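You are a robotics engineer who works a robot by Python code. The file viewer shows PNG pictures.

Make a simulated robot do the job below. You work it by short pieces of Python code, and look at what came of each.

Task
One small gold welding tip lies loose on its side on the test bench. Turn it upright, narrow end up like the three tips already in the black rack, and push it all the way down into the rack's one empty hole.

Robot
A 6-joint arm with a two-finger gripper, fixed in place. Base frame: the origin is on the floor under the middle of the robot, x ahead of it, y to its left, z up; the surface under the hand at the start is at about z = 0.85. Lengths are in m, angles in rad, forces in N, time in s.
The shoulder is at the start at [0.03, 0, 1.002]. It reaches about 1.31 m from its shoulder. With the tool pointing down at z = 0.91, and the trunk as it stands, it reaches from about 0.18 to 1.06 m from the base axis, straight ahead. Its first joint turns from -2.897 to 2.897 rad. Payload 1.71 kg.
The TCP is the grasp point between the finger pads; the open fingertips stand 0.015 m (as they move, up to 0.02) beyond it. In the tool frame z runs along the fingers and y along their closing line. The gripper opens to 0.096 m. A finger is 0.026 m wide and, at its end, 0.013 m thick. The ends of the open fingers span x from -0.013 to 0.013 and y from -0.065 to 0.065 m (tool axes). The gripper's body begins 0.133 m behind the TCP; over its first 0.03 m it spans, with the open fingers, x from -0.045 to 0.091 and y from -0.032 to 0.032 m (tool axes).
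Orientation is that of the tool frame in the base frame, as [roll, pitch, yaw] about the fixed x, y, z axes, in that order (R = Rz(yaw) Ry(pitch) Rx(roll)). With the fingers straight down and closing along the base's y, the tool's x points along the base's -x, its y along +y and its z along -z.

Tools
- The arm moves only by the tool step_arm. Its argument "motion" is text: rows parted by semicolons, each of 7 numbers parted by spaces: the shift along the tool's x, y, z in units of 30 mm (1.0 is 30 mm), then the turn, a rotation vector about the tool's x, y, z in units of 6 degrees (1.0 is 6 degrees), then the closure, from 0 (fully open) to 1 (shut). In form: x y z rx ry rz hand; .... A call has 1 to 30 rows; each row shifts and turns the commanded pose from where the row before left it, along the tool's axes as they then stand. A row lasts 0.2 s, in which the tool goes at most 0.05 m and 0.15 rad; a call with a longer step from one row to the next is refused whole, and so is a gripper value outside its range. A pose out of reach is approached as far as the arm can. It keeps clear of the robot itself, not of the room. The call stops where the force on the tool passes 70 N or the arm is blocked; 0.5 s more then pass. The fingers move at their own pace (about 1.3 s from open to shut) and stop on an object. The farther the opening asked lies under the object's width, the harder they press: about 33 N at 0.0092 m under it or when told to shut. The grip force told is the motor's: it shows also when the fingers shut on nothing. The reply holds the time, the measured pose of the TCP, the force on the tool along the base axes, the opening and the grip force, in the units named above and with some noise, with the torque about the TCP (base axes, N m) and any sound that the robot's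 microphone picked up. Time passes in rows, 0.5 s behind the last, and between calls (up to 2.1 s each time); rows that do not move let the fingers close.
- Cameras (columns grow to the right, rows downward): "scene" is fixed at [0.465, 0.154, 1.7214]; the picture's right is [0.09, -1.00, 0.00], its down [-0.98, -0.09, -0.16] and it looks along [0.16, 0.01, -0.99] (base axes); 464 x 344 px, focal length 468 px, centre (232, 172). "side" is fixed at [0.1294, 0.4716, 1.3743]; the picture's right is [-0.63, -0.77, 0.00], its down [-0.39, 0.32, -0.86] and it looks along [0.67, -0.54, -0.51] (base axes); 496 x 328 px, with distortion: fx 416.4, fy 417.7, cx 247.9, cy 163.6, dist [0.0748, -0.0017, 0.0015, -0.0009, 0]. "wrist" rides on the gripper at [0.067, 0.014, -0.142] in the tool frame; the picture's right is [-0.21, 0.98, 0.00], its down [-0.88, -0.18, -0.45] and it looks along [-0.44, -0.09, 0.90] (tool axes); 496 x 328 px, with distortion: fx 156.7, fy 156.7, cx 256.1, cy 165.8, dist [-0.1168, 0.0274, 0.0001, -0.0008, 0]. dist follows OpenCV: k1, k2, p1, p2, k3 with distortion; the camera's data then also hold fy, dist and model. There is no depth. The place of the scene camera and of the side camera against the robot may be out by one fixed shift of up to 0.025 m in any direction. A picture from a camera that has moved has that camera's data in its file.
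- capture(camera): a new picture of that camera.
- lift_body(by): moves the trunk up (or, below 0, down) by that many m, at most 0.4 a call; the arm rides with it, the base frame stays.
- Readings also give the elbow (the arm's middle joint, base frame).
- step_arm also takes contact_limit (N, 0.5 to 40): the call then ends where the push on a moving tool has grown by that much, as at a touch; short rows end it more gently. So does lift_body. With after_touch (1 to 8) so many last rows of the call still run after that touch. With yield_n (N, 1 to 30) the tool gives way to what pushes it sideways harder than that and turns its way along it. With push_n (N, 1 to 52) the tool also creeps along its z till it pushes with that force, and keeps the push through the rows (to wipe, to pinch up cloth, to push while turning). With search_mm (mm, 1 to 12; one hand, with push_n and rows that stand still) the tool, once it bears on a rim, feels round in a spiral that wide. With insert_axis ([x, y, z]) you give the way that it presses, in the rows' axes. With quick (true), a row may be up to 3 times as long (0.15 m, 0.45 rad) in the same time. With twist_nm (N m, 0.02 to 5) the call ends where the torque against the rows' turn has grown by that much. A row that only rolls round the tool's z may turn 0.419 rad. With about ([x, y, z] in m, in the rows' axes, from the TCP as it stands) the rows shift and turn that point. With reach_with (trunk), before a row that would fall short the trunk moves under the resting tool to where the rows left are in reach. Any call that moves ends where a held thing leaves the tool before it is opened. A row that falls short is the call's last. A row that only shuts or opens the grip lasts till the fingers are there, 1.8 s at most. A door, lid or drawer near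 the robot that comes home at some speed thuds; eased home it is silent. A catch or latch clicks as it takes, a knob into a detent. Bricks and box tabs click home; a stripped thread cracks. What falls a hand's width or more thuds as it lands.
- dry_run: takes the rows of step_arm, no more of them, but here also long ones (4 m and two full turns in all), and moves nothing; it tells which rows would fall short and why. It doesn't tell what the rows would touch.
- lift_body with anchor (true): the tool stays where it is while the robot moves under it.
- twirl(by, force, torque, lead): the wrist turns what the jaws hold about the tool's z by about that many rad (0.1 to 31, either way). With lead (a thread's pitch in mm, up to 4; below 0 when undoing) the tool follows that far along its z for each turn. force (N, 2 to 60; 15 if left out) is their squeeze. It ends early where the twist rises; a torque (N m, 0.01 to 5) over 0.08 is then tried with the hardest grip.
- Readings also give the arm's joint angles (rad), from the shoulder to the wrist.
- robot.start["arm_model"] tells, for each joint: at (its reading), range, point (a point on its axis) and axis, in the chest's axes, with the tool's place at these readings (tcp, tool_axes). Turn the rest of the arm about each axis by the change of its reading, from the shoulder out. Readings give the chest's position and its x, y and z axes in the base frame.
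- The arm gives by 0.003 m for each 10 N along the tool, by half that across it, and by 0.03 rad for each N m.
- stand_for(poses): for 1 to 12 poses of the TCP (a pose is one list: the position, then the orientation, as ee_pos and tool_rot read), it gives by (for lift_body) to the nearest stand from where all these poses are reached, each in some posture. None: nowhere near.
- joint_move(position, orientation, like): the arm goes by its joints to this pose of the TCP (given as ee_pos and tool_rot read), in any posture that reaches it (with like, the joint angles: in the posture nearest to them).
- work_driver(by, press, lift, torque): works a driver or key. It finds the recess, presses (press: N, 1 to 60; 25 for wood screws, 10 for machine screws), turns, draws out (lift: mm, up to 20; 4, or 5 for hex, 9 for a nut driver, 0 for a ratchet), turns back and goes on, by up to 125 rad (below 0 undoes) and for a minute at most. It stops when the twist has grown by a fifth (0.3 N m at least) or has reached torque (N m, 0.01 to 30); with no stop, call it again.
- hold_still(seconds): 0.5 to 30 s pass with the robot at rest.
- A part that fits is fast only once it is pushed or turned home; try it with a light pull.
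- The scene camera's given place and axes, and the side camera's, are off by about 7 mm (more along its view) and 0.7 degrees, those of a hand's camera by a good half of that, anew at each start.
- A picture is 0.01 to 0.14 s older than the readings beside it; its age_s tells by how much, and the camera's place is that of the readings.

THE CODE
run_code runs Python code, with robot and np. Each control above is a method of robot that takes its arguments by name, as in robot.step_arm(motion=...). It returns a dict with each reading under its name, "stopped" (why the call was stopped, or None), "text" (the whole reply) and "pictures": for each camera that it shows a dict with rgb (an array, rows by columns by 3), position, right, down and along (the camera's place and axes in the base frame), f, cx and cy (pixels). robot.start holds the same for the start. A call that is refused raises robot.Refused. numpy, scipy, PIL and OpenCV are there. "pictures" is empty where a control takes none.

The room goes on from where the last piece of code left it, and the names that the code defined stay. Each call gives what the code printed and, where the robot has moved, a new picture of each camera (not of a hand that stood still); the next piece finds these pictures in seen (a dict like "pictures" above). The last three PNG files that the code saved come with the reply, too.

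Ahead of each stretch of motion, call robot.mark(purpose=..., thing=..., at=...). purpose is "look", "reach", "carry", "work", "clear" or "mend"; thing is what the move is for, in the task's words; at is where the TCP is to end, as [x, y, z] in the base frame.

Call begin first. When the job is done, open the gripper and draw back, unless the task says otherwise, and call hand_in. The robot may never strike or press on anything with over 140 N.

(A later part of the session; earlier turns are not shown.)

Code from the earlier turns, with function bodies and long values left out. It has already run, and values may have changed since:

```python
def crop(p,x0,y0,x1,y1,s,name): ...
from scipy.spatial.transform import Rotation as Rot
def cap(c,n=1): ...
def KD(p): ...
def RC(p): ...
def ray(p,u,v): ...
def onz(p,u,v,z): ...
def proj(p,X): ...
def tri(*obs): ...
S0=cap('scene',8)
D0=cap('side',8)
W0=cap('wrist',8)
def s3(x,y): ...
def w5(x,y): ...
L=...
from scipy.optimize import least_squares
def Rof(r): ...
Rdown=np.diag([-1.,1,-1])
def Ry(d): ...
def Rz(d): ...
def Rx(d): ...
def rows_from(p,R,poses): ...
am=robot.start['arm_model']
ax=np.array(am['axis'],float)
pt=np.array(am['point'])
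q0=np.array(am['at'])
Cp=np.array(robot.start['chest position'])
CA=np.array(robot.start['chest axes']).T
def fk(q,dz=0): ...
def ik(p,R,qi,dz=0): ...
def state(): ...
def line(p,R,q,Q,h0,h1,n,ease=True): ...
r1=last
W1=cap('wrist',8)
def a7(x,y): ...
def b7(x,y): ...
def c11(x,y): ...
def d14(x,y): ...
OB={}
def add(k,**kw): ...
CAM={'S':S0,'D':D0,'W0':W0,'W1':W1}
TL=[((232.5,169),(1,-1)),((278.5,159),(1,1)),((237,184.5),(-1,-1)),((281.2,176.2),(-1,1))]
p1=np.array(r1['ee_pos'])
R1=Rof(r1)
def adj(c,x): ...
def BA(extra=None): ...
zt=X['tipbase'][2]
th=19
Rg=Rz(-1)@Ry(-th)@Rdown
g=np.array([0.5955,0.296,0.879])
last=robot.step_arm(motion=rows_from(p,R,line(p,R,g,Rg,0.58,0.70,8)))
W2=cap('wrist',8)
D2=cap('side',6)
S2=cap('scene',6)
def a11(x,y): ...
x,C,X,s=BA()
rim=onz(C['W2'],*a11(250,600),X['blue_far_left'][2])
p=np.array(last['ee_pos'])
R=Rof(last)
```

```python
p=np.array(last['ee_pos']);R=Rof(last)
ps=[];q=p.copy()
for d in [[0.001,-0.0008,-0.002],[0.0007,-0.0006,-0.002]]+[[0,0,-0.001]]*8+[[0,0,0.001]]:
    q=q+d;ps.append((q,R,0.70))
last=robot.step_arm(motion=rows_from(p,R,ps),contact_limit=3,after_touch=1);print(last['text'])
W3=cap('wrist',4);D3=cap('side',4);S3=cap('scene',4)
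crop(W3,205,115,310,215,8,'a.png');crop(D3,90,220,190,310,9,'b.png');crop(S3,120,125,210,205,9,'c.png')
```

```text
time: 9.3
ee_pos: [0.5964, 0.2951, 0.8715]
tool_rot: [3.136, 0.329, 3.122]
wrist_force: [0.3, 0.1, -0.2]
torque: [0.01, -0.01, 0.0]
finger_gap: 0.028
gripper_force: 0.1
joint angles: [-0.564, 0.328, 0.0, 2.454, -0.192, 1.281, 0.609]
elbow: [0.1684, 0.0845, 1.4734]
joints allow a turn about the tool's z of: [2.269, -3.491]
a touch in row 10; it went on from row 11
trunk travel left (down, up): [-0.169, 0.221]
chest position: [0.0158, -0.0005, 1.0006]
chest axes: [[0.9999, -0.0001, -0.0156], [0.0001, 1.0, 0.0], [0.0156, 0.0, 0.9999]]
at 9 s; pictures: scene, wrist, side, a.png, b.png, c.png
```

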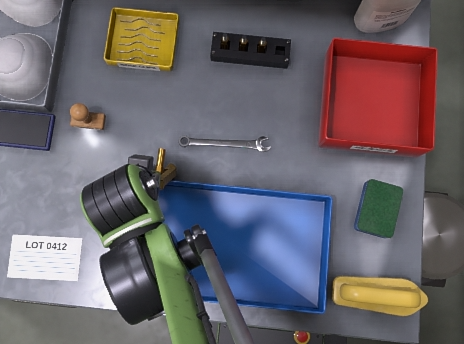

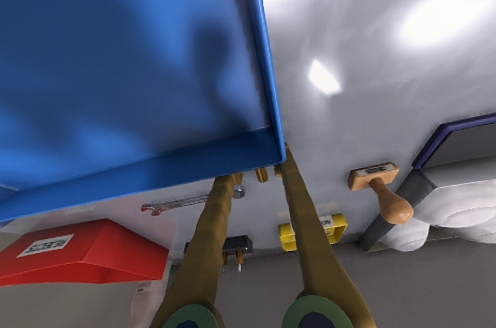

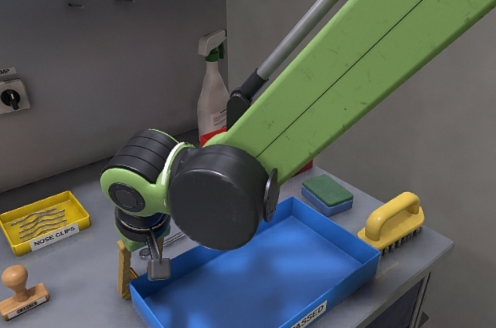

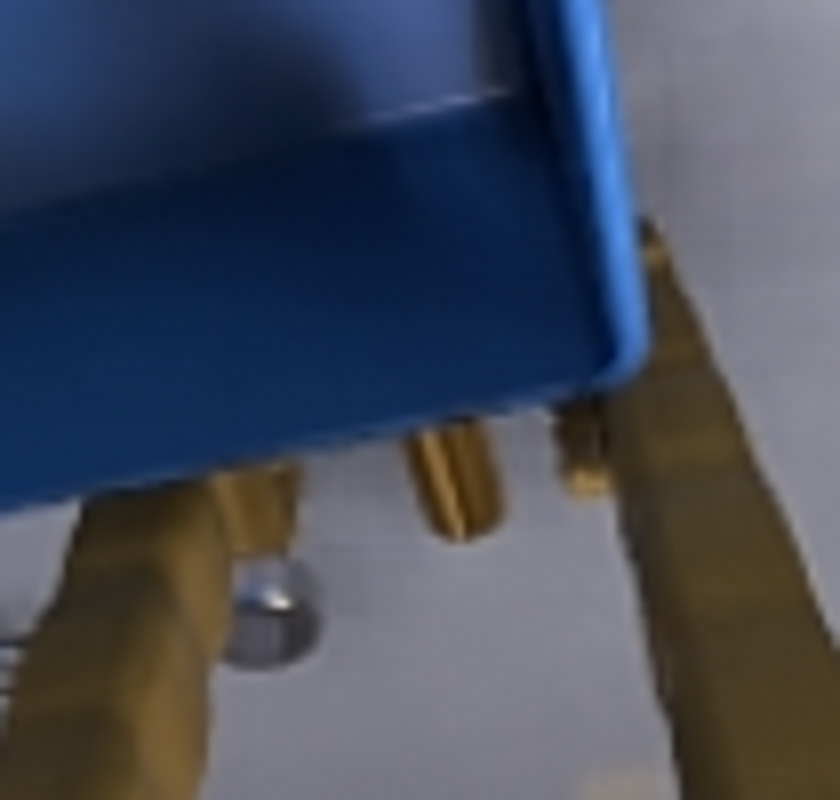

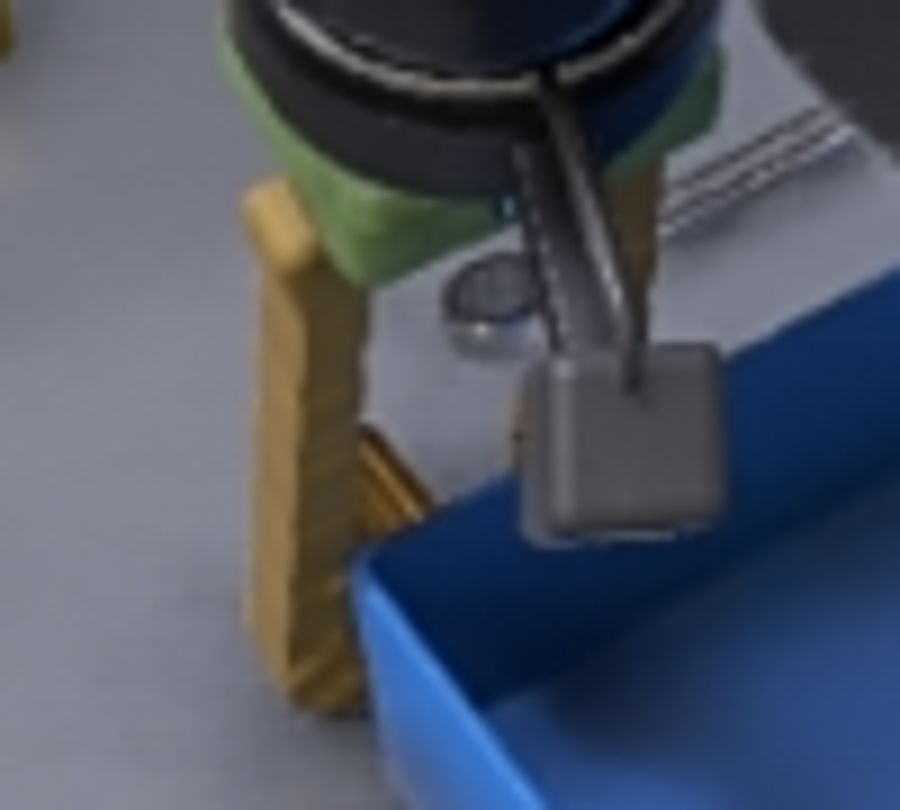

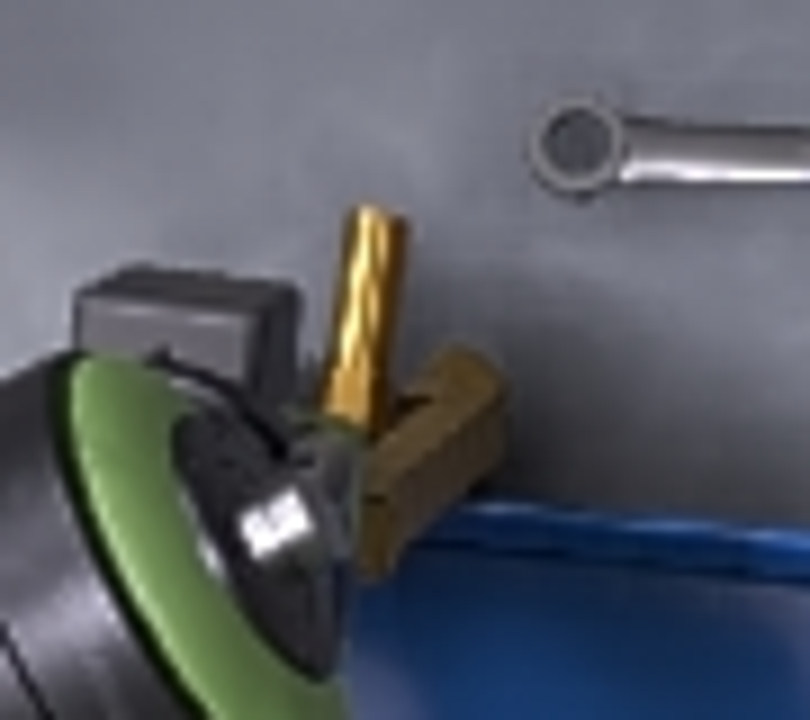

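```python
last=robot.step_arm(motion='0 0 0 0 0 0 1; 0 0 0 0 0 0 1');print(last['text'])
r4=last
W4=cap('wrist',4);D4=cap('side',4);S4=cap('scene',4)
crop(W4,205,115,310,215,8,'a.png');crop(D4,90,220,190,310,9,'b.png');crop(S4,120,125,210,205,9,'c.png')
```

```text
time: 10.5
ee_pos: [0.5965, 0.2949, 0.8712]
tool_rot: [3.136, 0.328, 3.122]
wrist_force: [0.5, 0.1, -1.1]
mean force: [0.3, 0.0, -0.03]
torque: [0.03, 0.02, 0.04]
finger_gap: 0.0151
gripper_force: 33.1
joint angles: [-0.564, 0.328, 0.0, 2.454, -0.19, 1.281, 0.609]
elbow: [0.1684, 0.0845, 1.4734]
joints allow a turn about the tool's z of: [2.269, -3.491]
trunk travel left (down, up): [-0.169, 0.221]
chest position: [0.0159, -0.0005, 1.0007]
chest axes: [[0.9999, -0.0001, -0.0157], [0.0001, 1.0, -0.0001], [0.0157, 0.0001, 0.9999]]
at 11 s; pictures: scene, wrist, side, a.png, b.png, c.png
```

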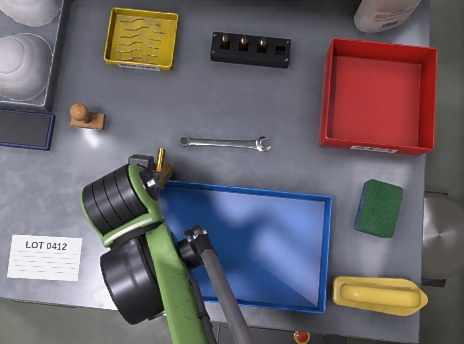

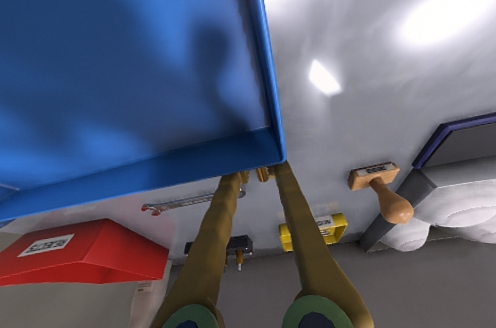

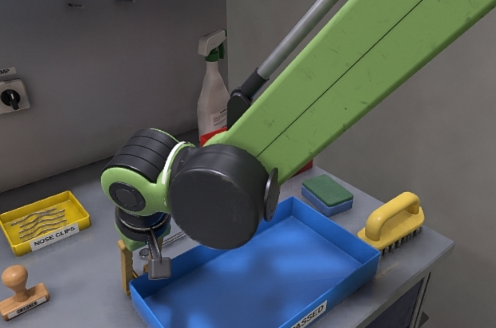

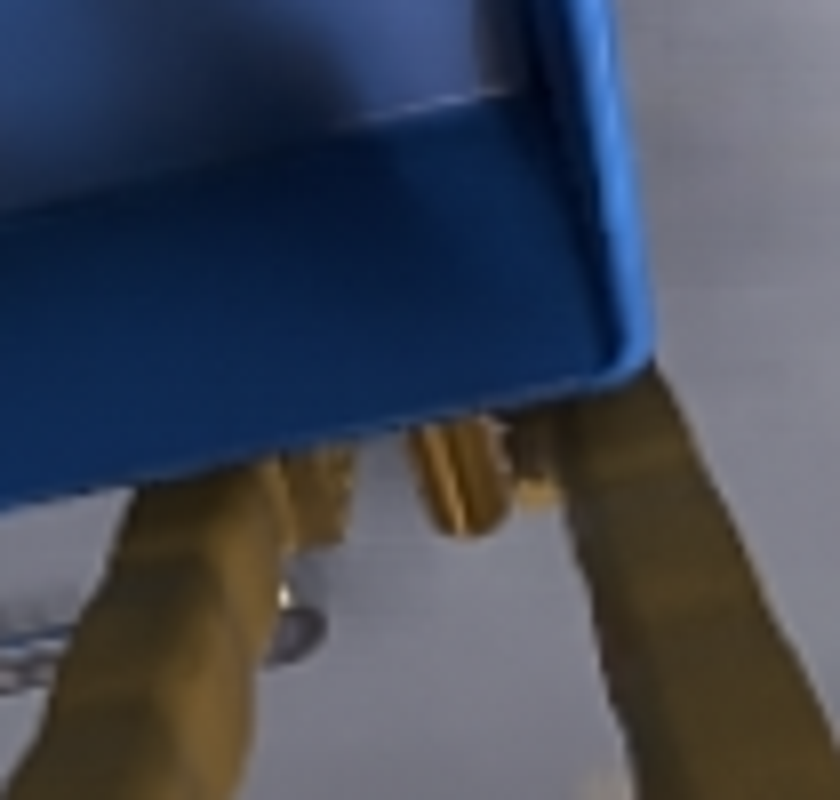

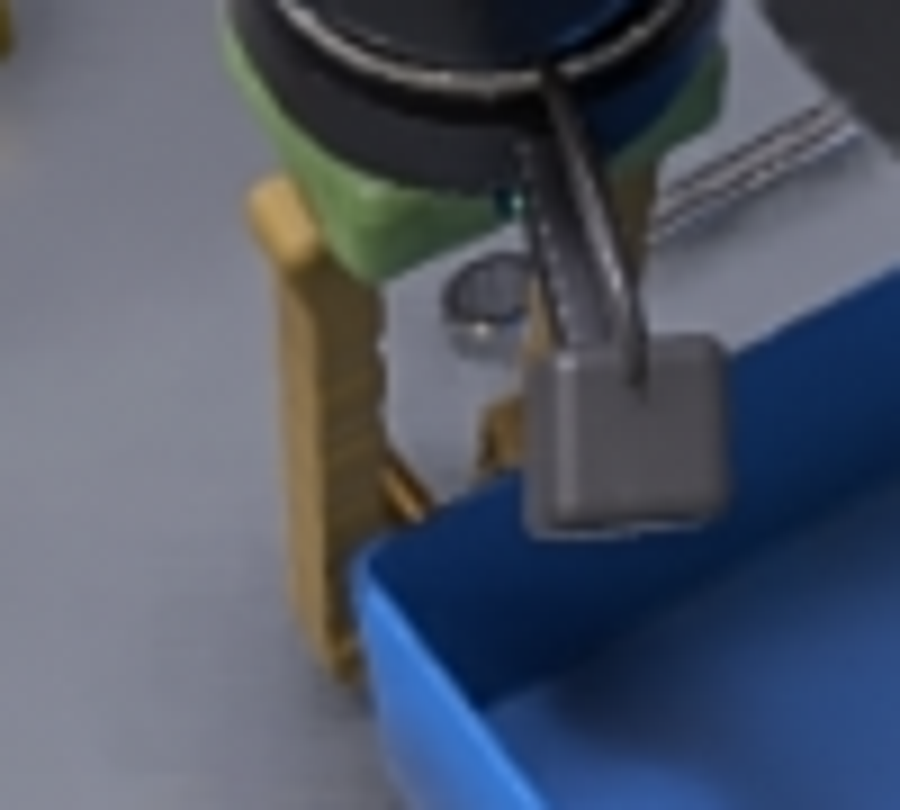

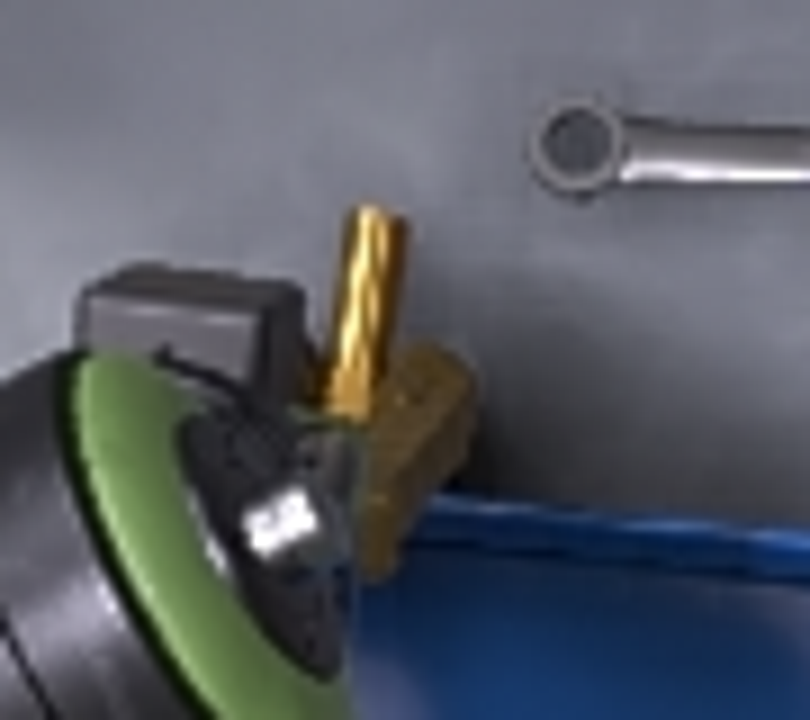

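```python
p=np.array(last['ee_pos']);R=Rof(last)
b_tool=R.T@(np.array([0.6341,0.2952,0.858])-p);a_tool=R.T@np.array([-1.,0,0]);print(b_tool,a_tool)
ps=[(p+np.array(d),R,1) for d in [[0.002,0,0.004],[0.007,0,0.014],[0.013,-0.002,0.032],[0.022,-0.006,0.055],[0.034,-0.014,0.078],[0.045,-0.024,0.095]]]
robot.mark(purpose='carry',thing='gold welding tip',at=ps[-1][0].tolist())
last=robot.step_arm(motion=rows_from(p,R,ps));print(last['text'])
r5=last
W5=cap('wrist',8);D5=cap('side',6);S5=cap('scene',6)
crop(W5,215,115,300,195,13,'a.png');crop(D5,80,190,180,280,12,'b.png');crop(S5,125,90,215,170,12,'c.png')
```

```text
[-0.03133071  0.00089896  0.02461033] [ 0.94650684 -0.01778977 -0.322193  ]
time: 12.3
ee_pos: [0.6414, 0.2727, 0.9662]
tool_rot: [3.136, 0.328, 3.122]
wrist_force: [0.6, -0.7, -0.8]
torque: [-0.02, 0.02, -0.02]
finger_gap: 0.0151
gripper_force: 32.7
joint angles: [-0.489, 0.222, 0.0, 2.211, -0.168, 1.269, 0.532]
elbow: [0.1286, 0.0517, 1.49]
joints allow a turn about the tool's z of: [2.443, -3.491]
trunk travel left (down, up): [-0.169, 0.221]
chest position: [0.0159, -0.0004, 1.0006]
chest axes: [[0.9999, -0.0001, -0.0157], [0.0001, 1.0, -0.0001], [0.0157, 0.0001, 0.9999]]
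at 12 s; pictures: scene, wrist, side, a.png, b.png, c.png
```

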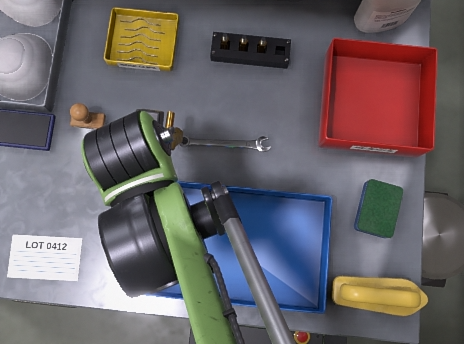

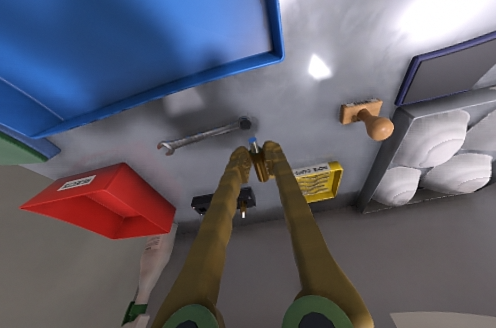

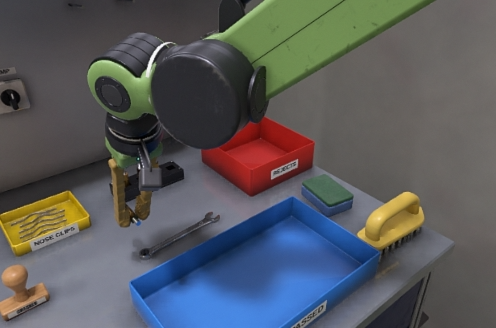

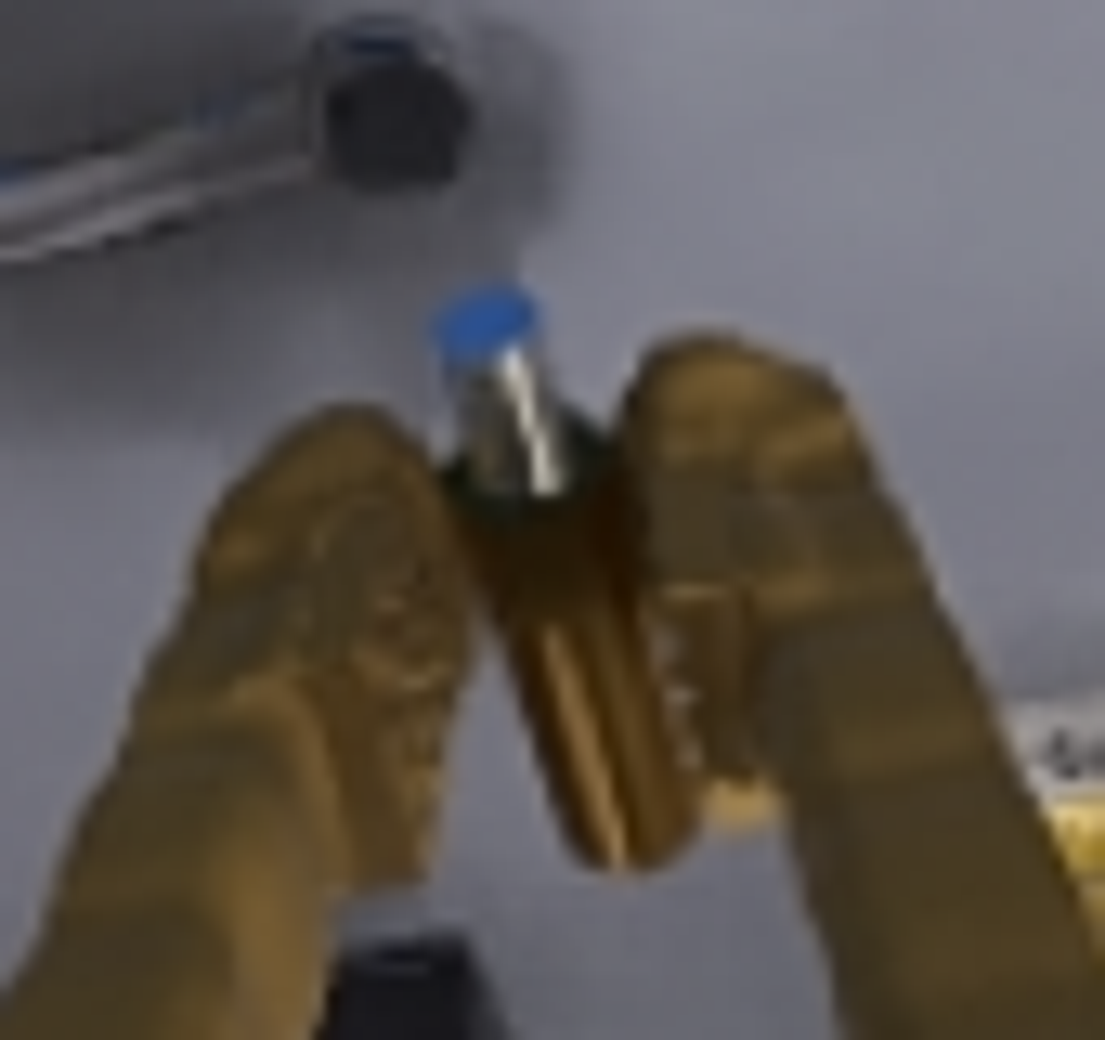

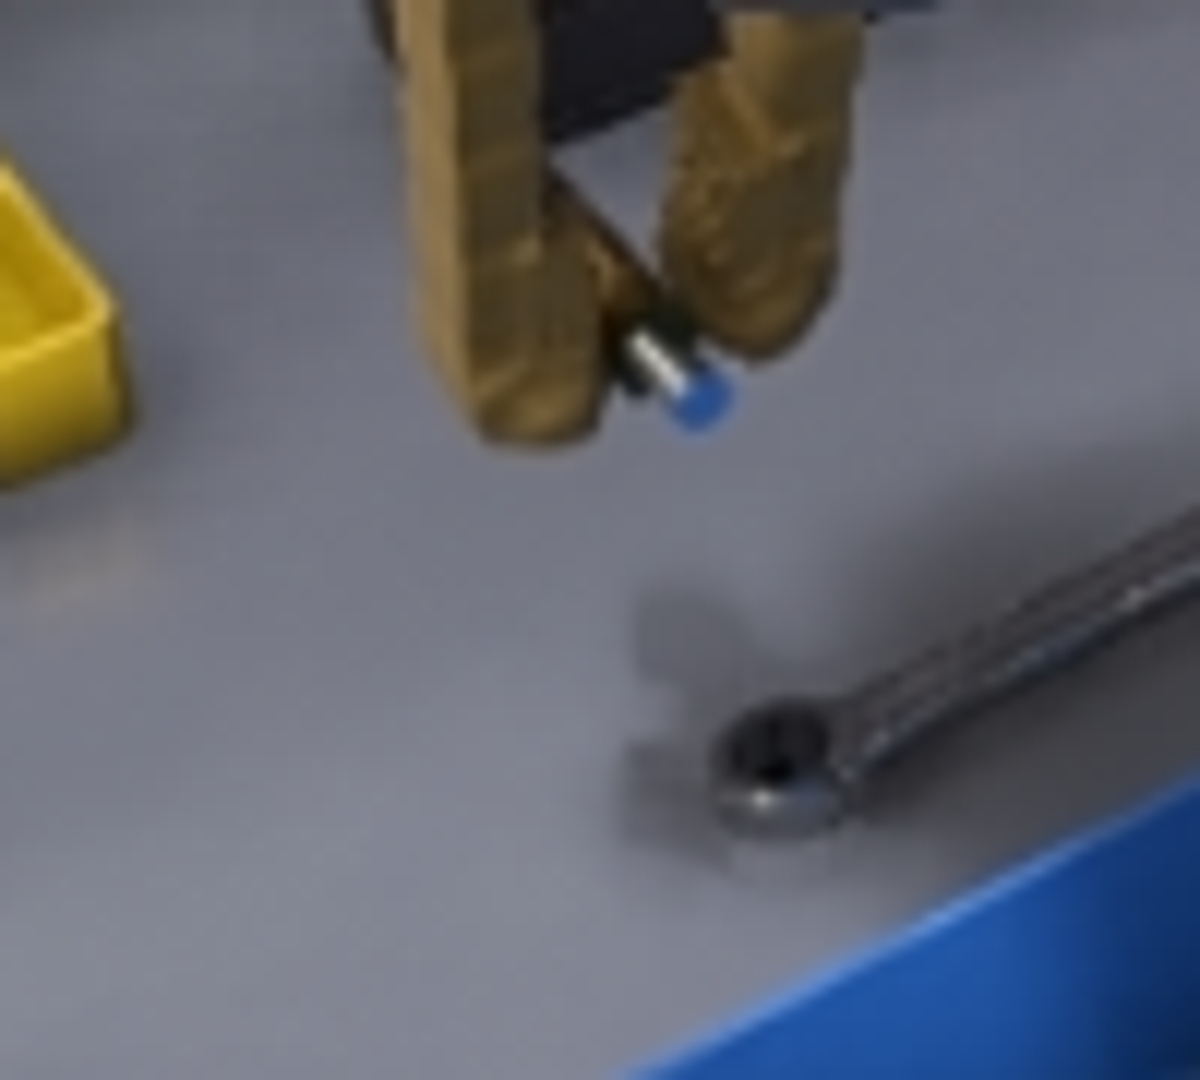

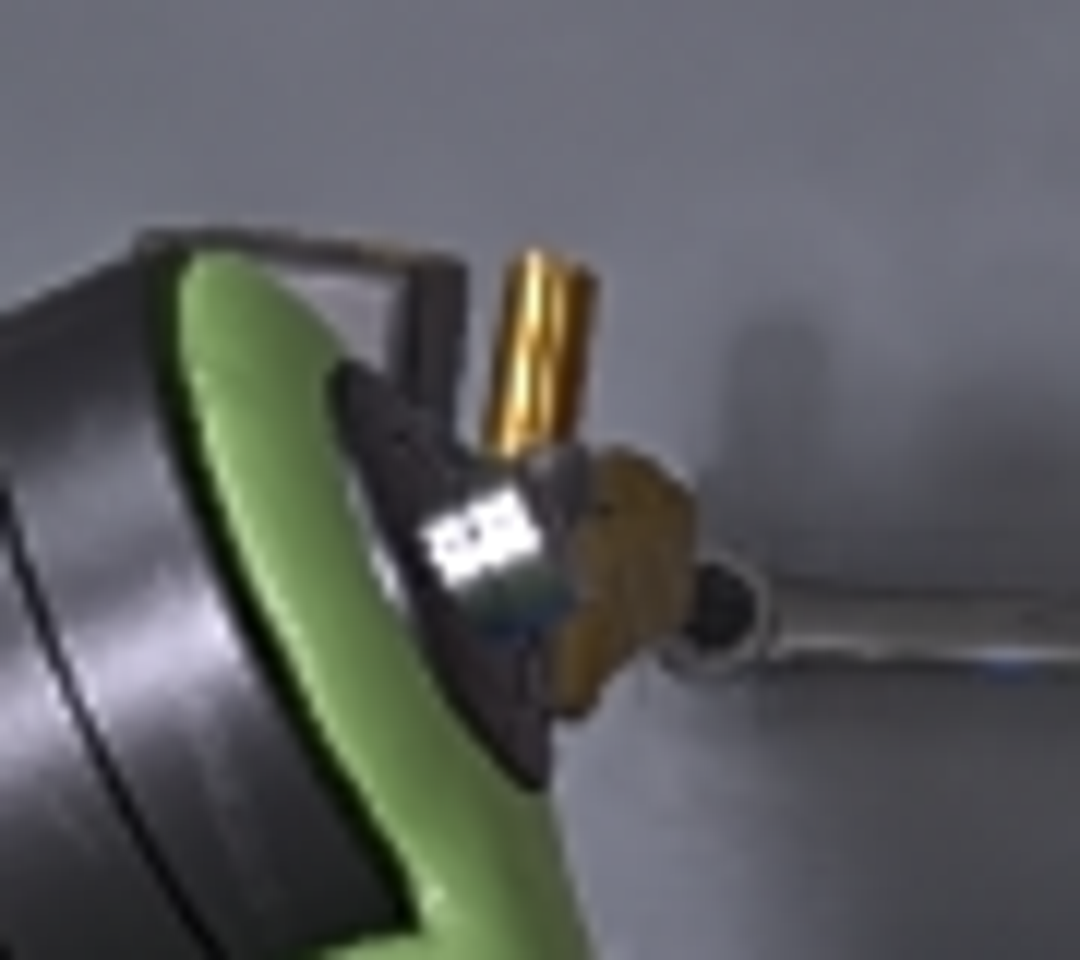

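```python
p=np.array(last['ee_pos']);R=Rof(last)
W5c=adj(W5,x[12:18])
top=tri((W5c,215+487/13,115+322/13),(C['D'],80+702/12,190+398/12));print(top,R.T@(top[0]-p))
bot=tri((W5c,215+630/13,115+815/13),(C['S'],125+553/12,90+260/12));print(bot,R.T@(bot[0]-p))
d=top[0]-bot[0];print(np.linalg.norm(d),d/np.linalg.norm(d))
# arm model with level wrist base
def fk(q,dz=0):
    def rot(i,a): return Rot.from_rotvec(ax[i]/np.linalg.norm(ax[i])*a).as_matrix()
    dq=np.array(q)-q0
    el=pt[1]+rot(1,dq[1])@(pt[3]-pt[1])
    wb=pt[4]+np.array([0,0,0.0])
    w=el+rot(1,dq[3])@(wb-pt[3]);t=w-wb;R=np.eye(3);pts=[el,w]
    for i in (4,5,6):
        pts.append(R@pt[i]+t);Ri=rot(i,dq[i]);t=t+R@(pt[i]-Ri@pt[i]);R=R@Ri
    tcp=R@am['tcp']+t;R1_=rot(0,dq[0])
    f=lambda v: CA@(R1_@(v-pt[0])+pt[0])+Cp
    return f(tcp),CA@R1_@R@np.array(am['tool_axes']).T,np.array([f(v) for v in pts])
for r in (robot.start,r1,r4,r5): print(fk(r['joint angles'])[0].round(3),r['ee_pos'],Rot.from_matrix(fk(r['joint angles'])[1]).as_euler('xyz').round(3),r['tool_rot'])
lean=np.degrees(np.arcsin(-a_tool[2]));print(lean)
def Rplace(psi,lean): return Rz(180+psi)@Ry(90-lean)@Rdown
hole=X['rack_hole'].copy()
for psi in (-10,-5,0,5):
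    Rp=Rplace(psi,lean);pp=hole+[0,0,0.05]-Rp@b_tool
    q,c=ik(pp,Rp,[-0.15,0.5,0,2.5,-0.4,0.4,-2.7]);print(psi,pp.round(3),q.round(2),c,fk(q)[2].round(3).tolist())
```

```text
(array([0.6186, 0.2731, 0.9559]), [0.0001, 0.0001]) [ 2.49059228e-02 -6.02088285e-05  2.40445122e-03]
(array([0.6796, 0.2725, 0.9522]), [0.0001, 0.0001]) [-0.03165017  0.00040548  0.02556135]
0.06111505542826573 [-0.9981174   0.00981755  0.06054155]
[ 0.509 -0.155  1.117] [0.5258, -0.1542, 1.1089] [-3.14   0.014  3.141] [-3.141, -0.003, -3.141]
[0.592 0.3   0.954] [0.6063, 0.2997, 0.9451] [-3.141  0.402  3.14 ] [-3.139, 0.386, 3.141]
[0.583 0.295 0.88 ] [0.5965, 0.2949, 0.8712] [3.136 0.345 3.123] [3.136, 0.328, 3.122]
[0.627 0.271 0.975] [0.6414, 0.2727, 0.9662] [3.137 0.344 3.123] [3.136, 0.328, 3.122]
18.795600001504717
-10 [0.83  0.097 0.964] [-0.24  0.5   0.    2.59 -0.87  0.52 -2.2 ] 8.947126553467304e-19 [[0.265, 0.057, 1.438], [0.498, 0.115, 1.045], [0.498, 0.115, 1.045], [0.595, 0.139, 1.045], [0.655, 0.128, 1.024]]
-5 [0.83  0.096 0.964] [-0.21  0.5   0.    2.6  -0.7   0.44 -2.39] 3.9251118099742106e-16 [[0.263, 0.048, 1.44], [0.494, 0.096, 1.045], [0.494, 0.096, 1.045], [0.592, 0.117, 1.045], [0.653, 0.112, 1.024]]
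0 [0.829 0.095 0.964] [-0.17  0.49  0.    2.61 -0.46  0.37 -2.66] 1.431810076455262e-20 [[0.262, 0.039, 1.442], [0.492, 0.078, 1.045], [0.492, 0.078, 1.045], [0.591, 0.095, 1.045], [0.652, 0.095, 1.024]]
5 [0.829 0.094 0.964] [-0.13  0.49  0.    2.61 -0.13  0.33 -3.01] 8.874608517201793e-25 [[0.262, 0.03, 1.442], [0.493, 0.06, 1.045], [0.493, 0.06, 1.045], [0.592, 0.073, 1.045], [0.653, 0.078, 1.024]]
at 12 s; pictures: none, as the robot has not moved
```

```python
lean=20.8;psi=-2
b_tool=np.array([-0.0315,0.0005,0.0252])
Rp=Rplace(psi,lean);pp=hole+[0,0,0.018]-Rp@b_tool
qa,_=ik(p,R,last['joint angles']);qb,_=ik(pp,Rp,[-0.15,0.5,0,2.5,-0.4,0.4,-2.7]);print(qa.round(2),qb.round(2))
ps=[];n=30
for i in range(1,n+1):
    t=i/n;t=0.5*t+0.5*(3*t*t-2*t**3)
    a,B,_=fk(qa+(qb-qa)*t);B=Rot.from_matrix(B).as_matrix()
    a=p+(pp-p)*t;a[2]+=0.035*np.sin(np.pi*t**1.8)
    ps.append((a,B,1))
ps[-1]=(pp,Rp,1)
m=rows_from(p,R,ps)
M=np.array([[float(v) for v in r.split()] for r in m.split(';')]);print((np.linalg.norm(M[:,3:6],axis=1)*np.radians(6)).max())
print(np.array([a for a,_,_ in ps])[::3].round(3))
dr=robot.dry_run(motion=m)['text'];print(dr)
if dr.startswith('every row'):
    robot.mark(purpose='carry',thing='gold welding tip',at=pp.tolist())
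    last=robot.step_arm(motion=m);print(last['text'])
    r6=last
    W6=cap('wrist',8);D6=cap('side',8);S6=cap('scene',8)
    crop(W6,195,115,315,225,10,'a.png');crop(D6,130,110,220,195,12,'b.png');crop(S6,240,5,320,85,12,'c.png')
```

```text
[-0.48  0.26  0.    2.22 -0.16  1.28  0.52] [-0.18  0.54  0.    2.65 -0.51  0.42 -2.59]
0.13586211601964635
[[0.645 0.269 0.966]
 [0.659 0.257 0.965]
 [0.676 0.24  0.965]
 [0.697 0.22  0.968]
 [0.72  0.199 0.973]
 [0.744 0.176 0.978]
 [0.767 0.155 0.979]
 [0.789 0.134 0.972]
 [0.808 0.116 0.958]
 [0.823 0.102 0.941]]
every row is in reach
time: 18.7
ee_pos: [0.8309, 0.0937, 0.9348]
tool_rot: [3.121, -1.209, -0.013]
wrist_force: [0.9, -0.9, -0.9]
torque: [0.01, 0.05, 0.04]
finger_gap: 0.0151
gripper_force: 33.0
joint angles: [-0.183, 0.501, 0.0, 2.648, -0.541, 0.407, -2.569]
elbow: [0.2645, 0.0433, 1.4401]
joints allow a turn about the tool's z of: [5.585, -0.349]
trunk travel left (down, up): [-0.169, 0.221]
chest position: [0.016, -0.0005, 1.0007]
chest axes: [[0.9999, 0.0, -0.0157], [0.0, 1.0, 0.0], [0.0157, 0.0, 0.9999]]
at 19 s; pictures: scene, wrist, side, a.png, b.png, c.png
```

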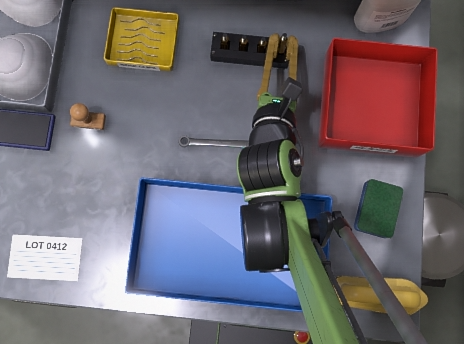

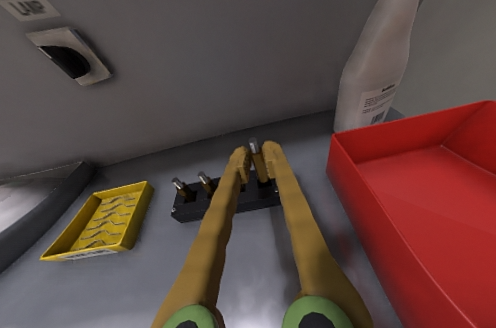

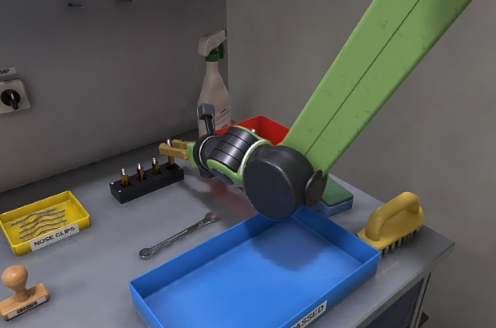

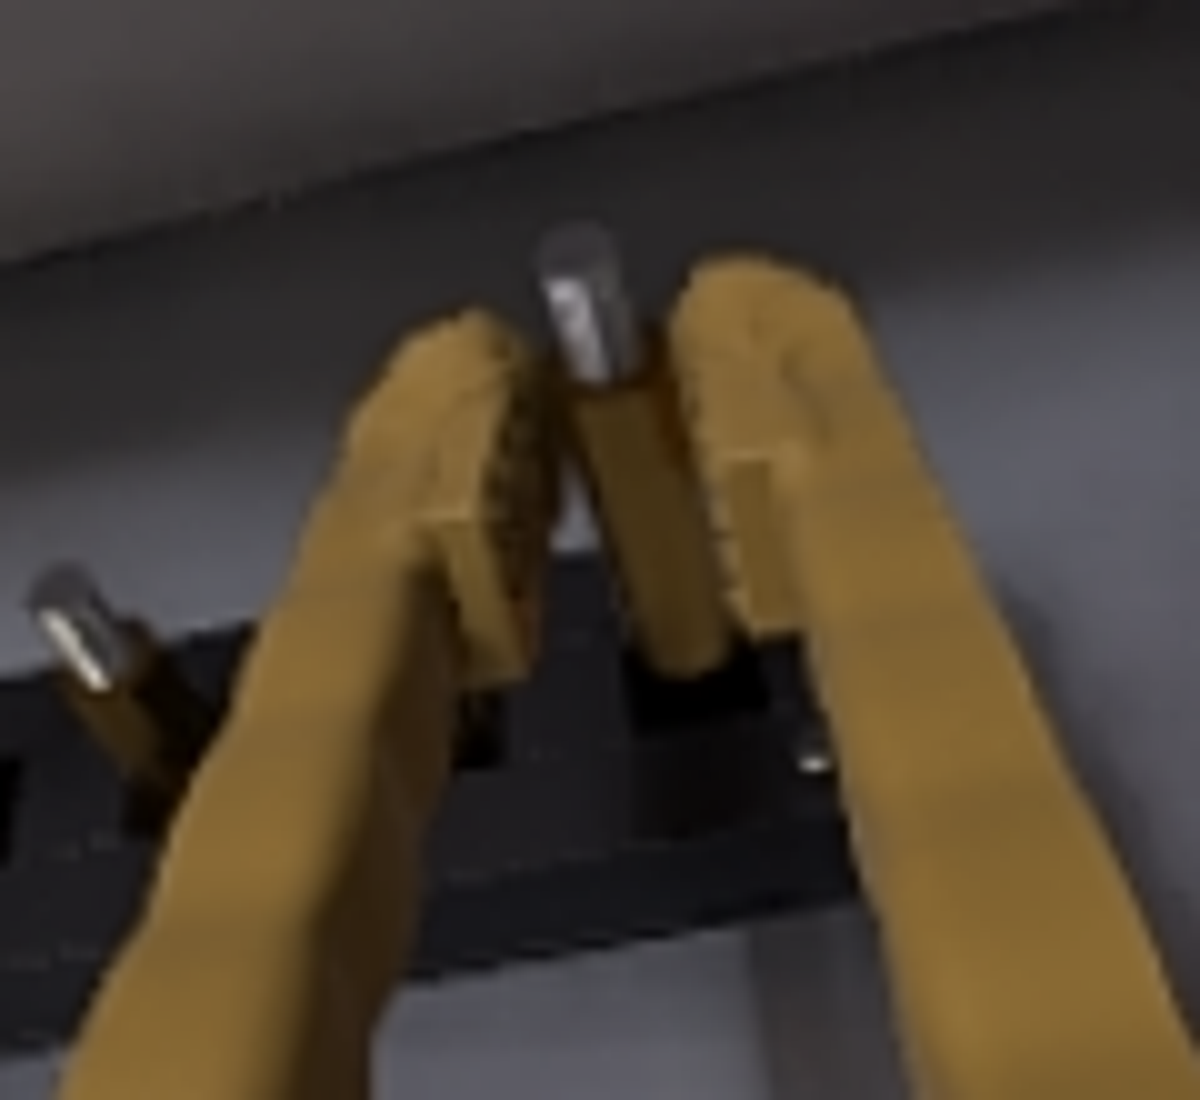

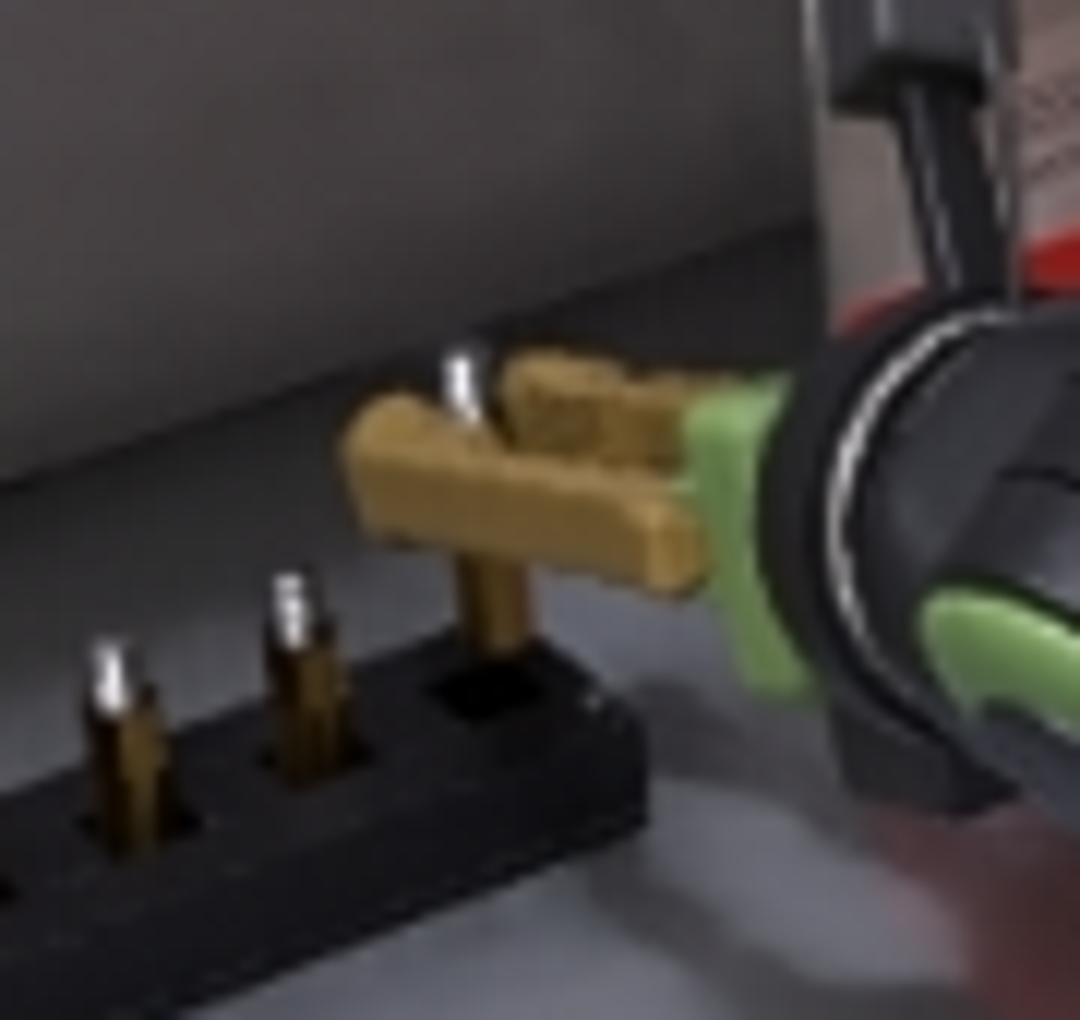

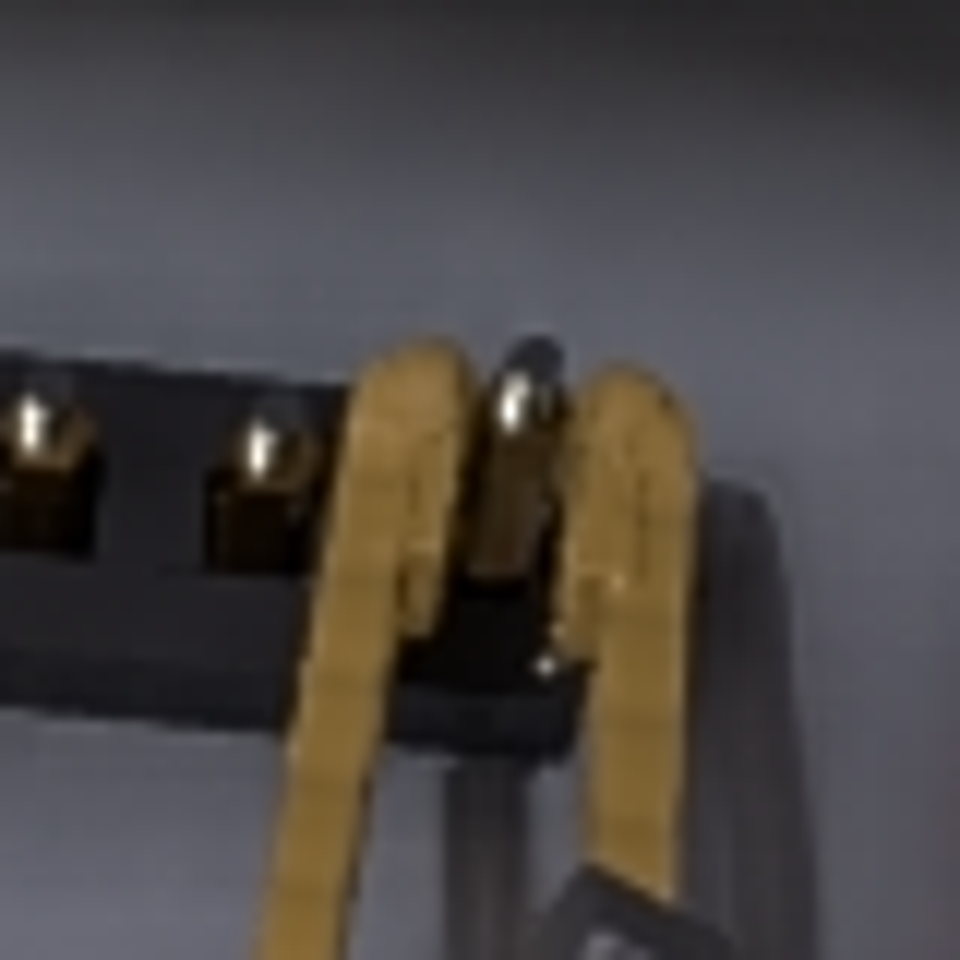

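```python
def gam(p,g=0.55): return 255*(np.clip(p['rgb'],0,255)/255)**g*1.25
W6=cap('wrist',16);D6=cap('side',16);S6=cap('scene',16)
crop(gam(W6),225,130,295,215,14,'a.png');crop(gam(D6),145,132,195,182,22,'b.png');crop(gam(W6),30,120,400,270,4,'c.png')
```

```text
at 19 s; pictures: a.png, b.png, c.png
```

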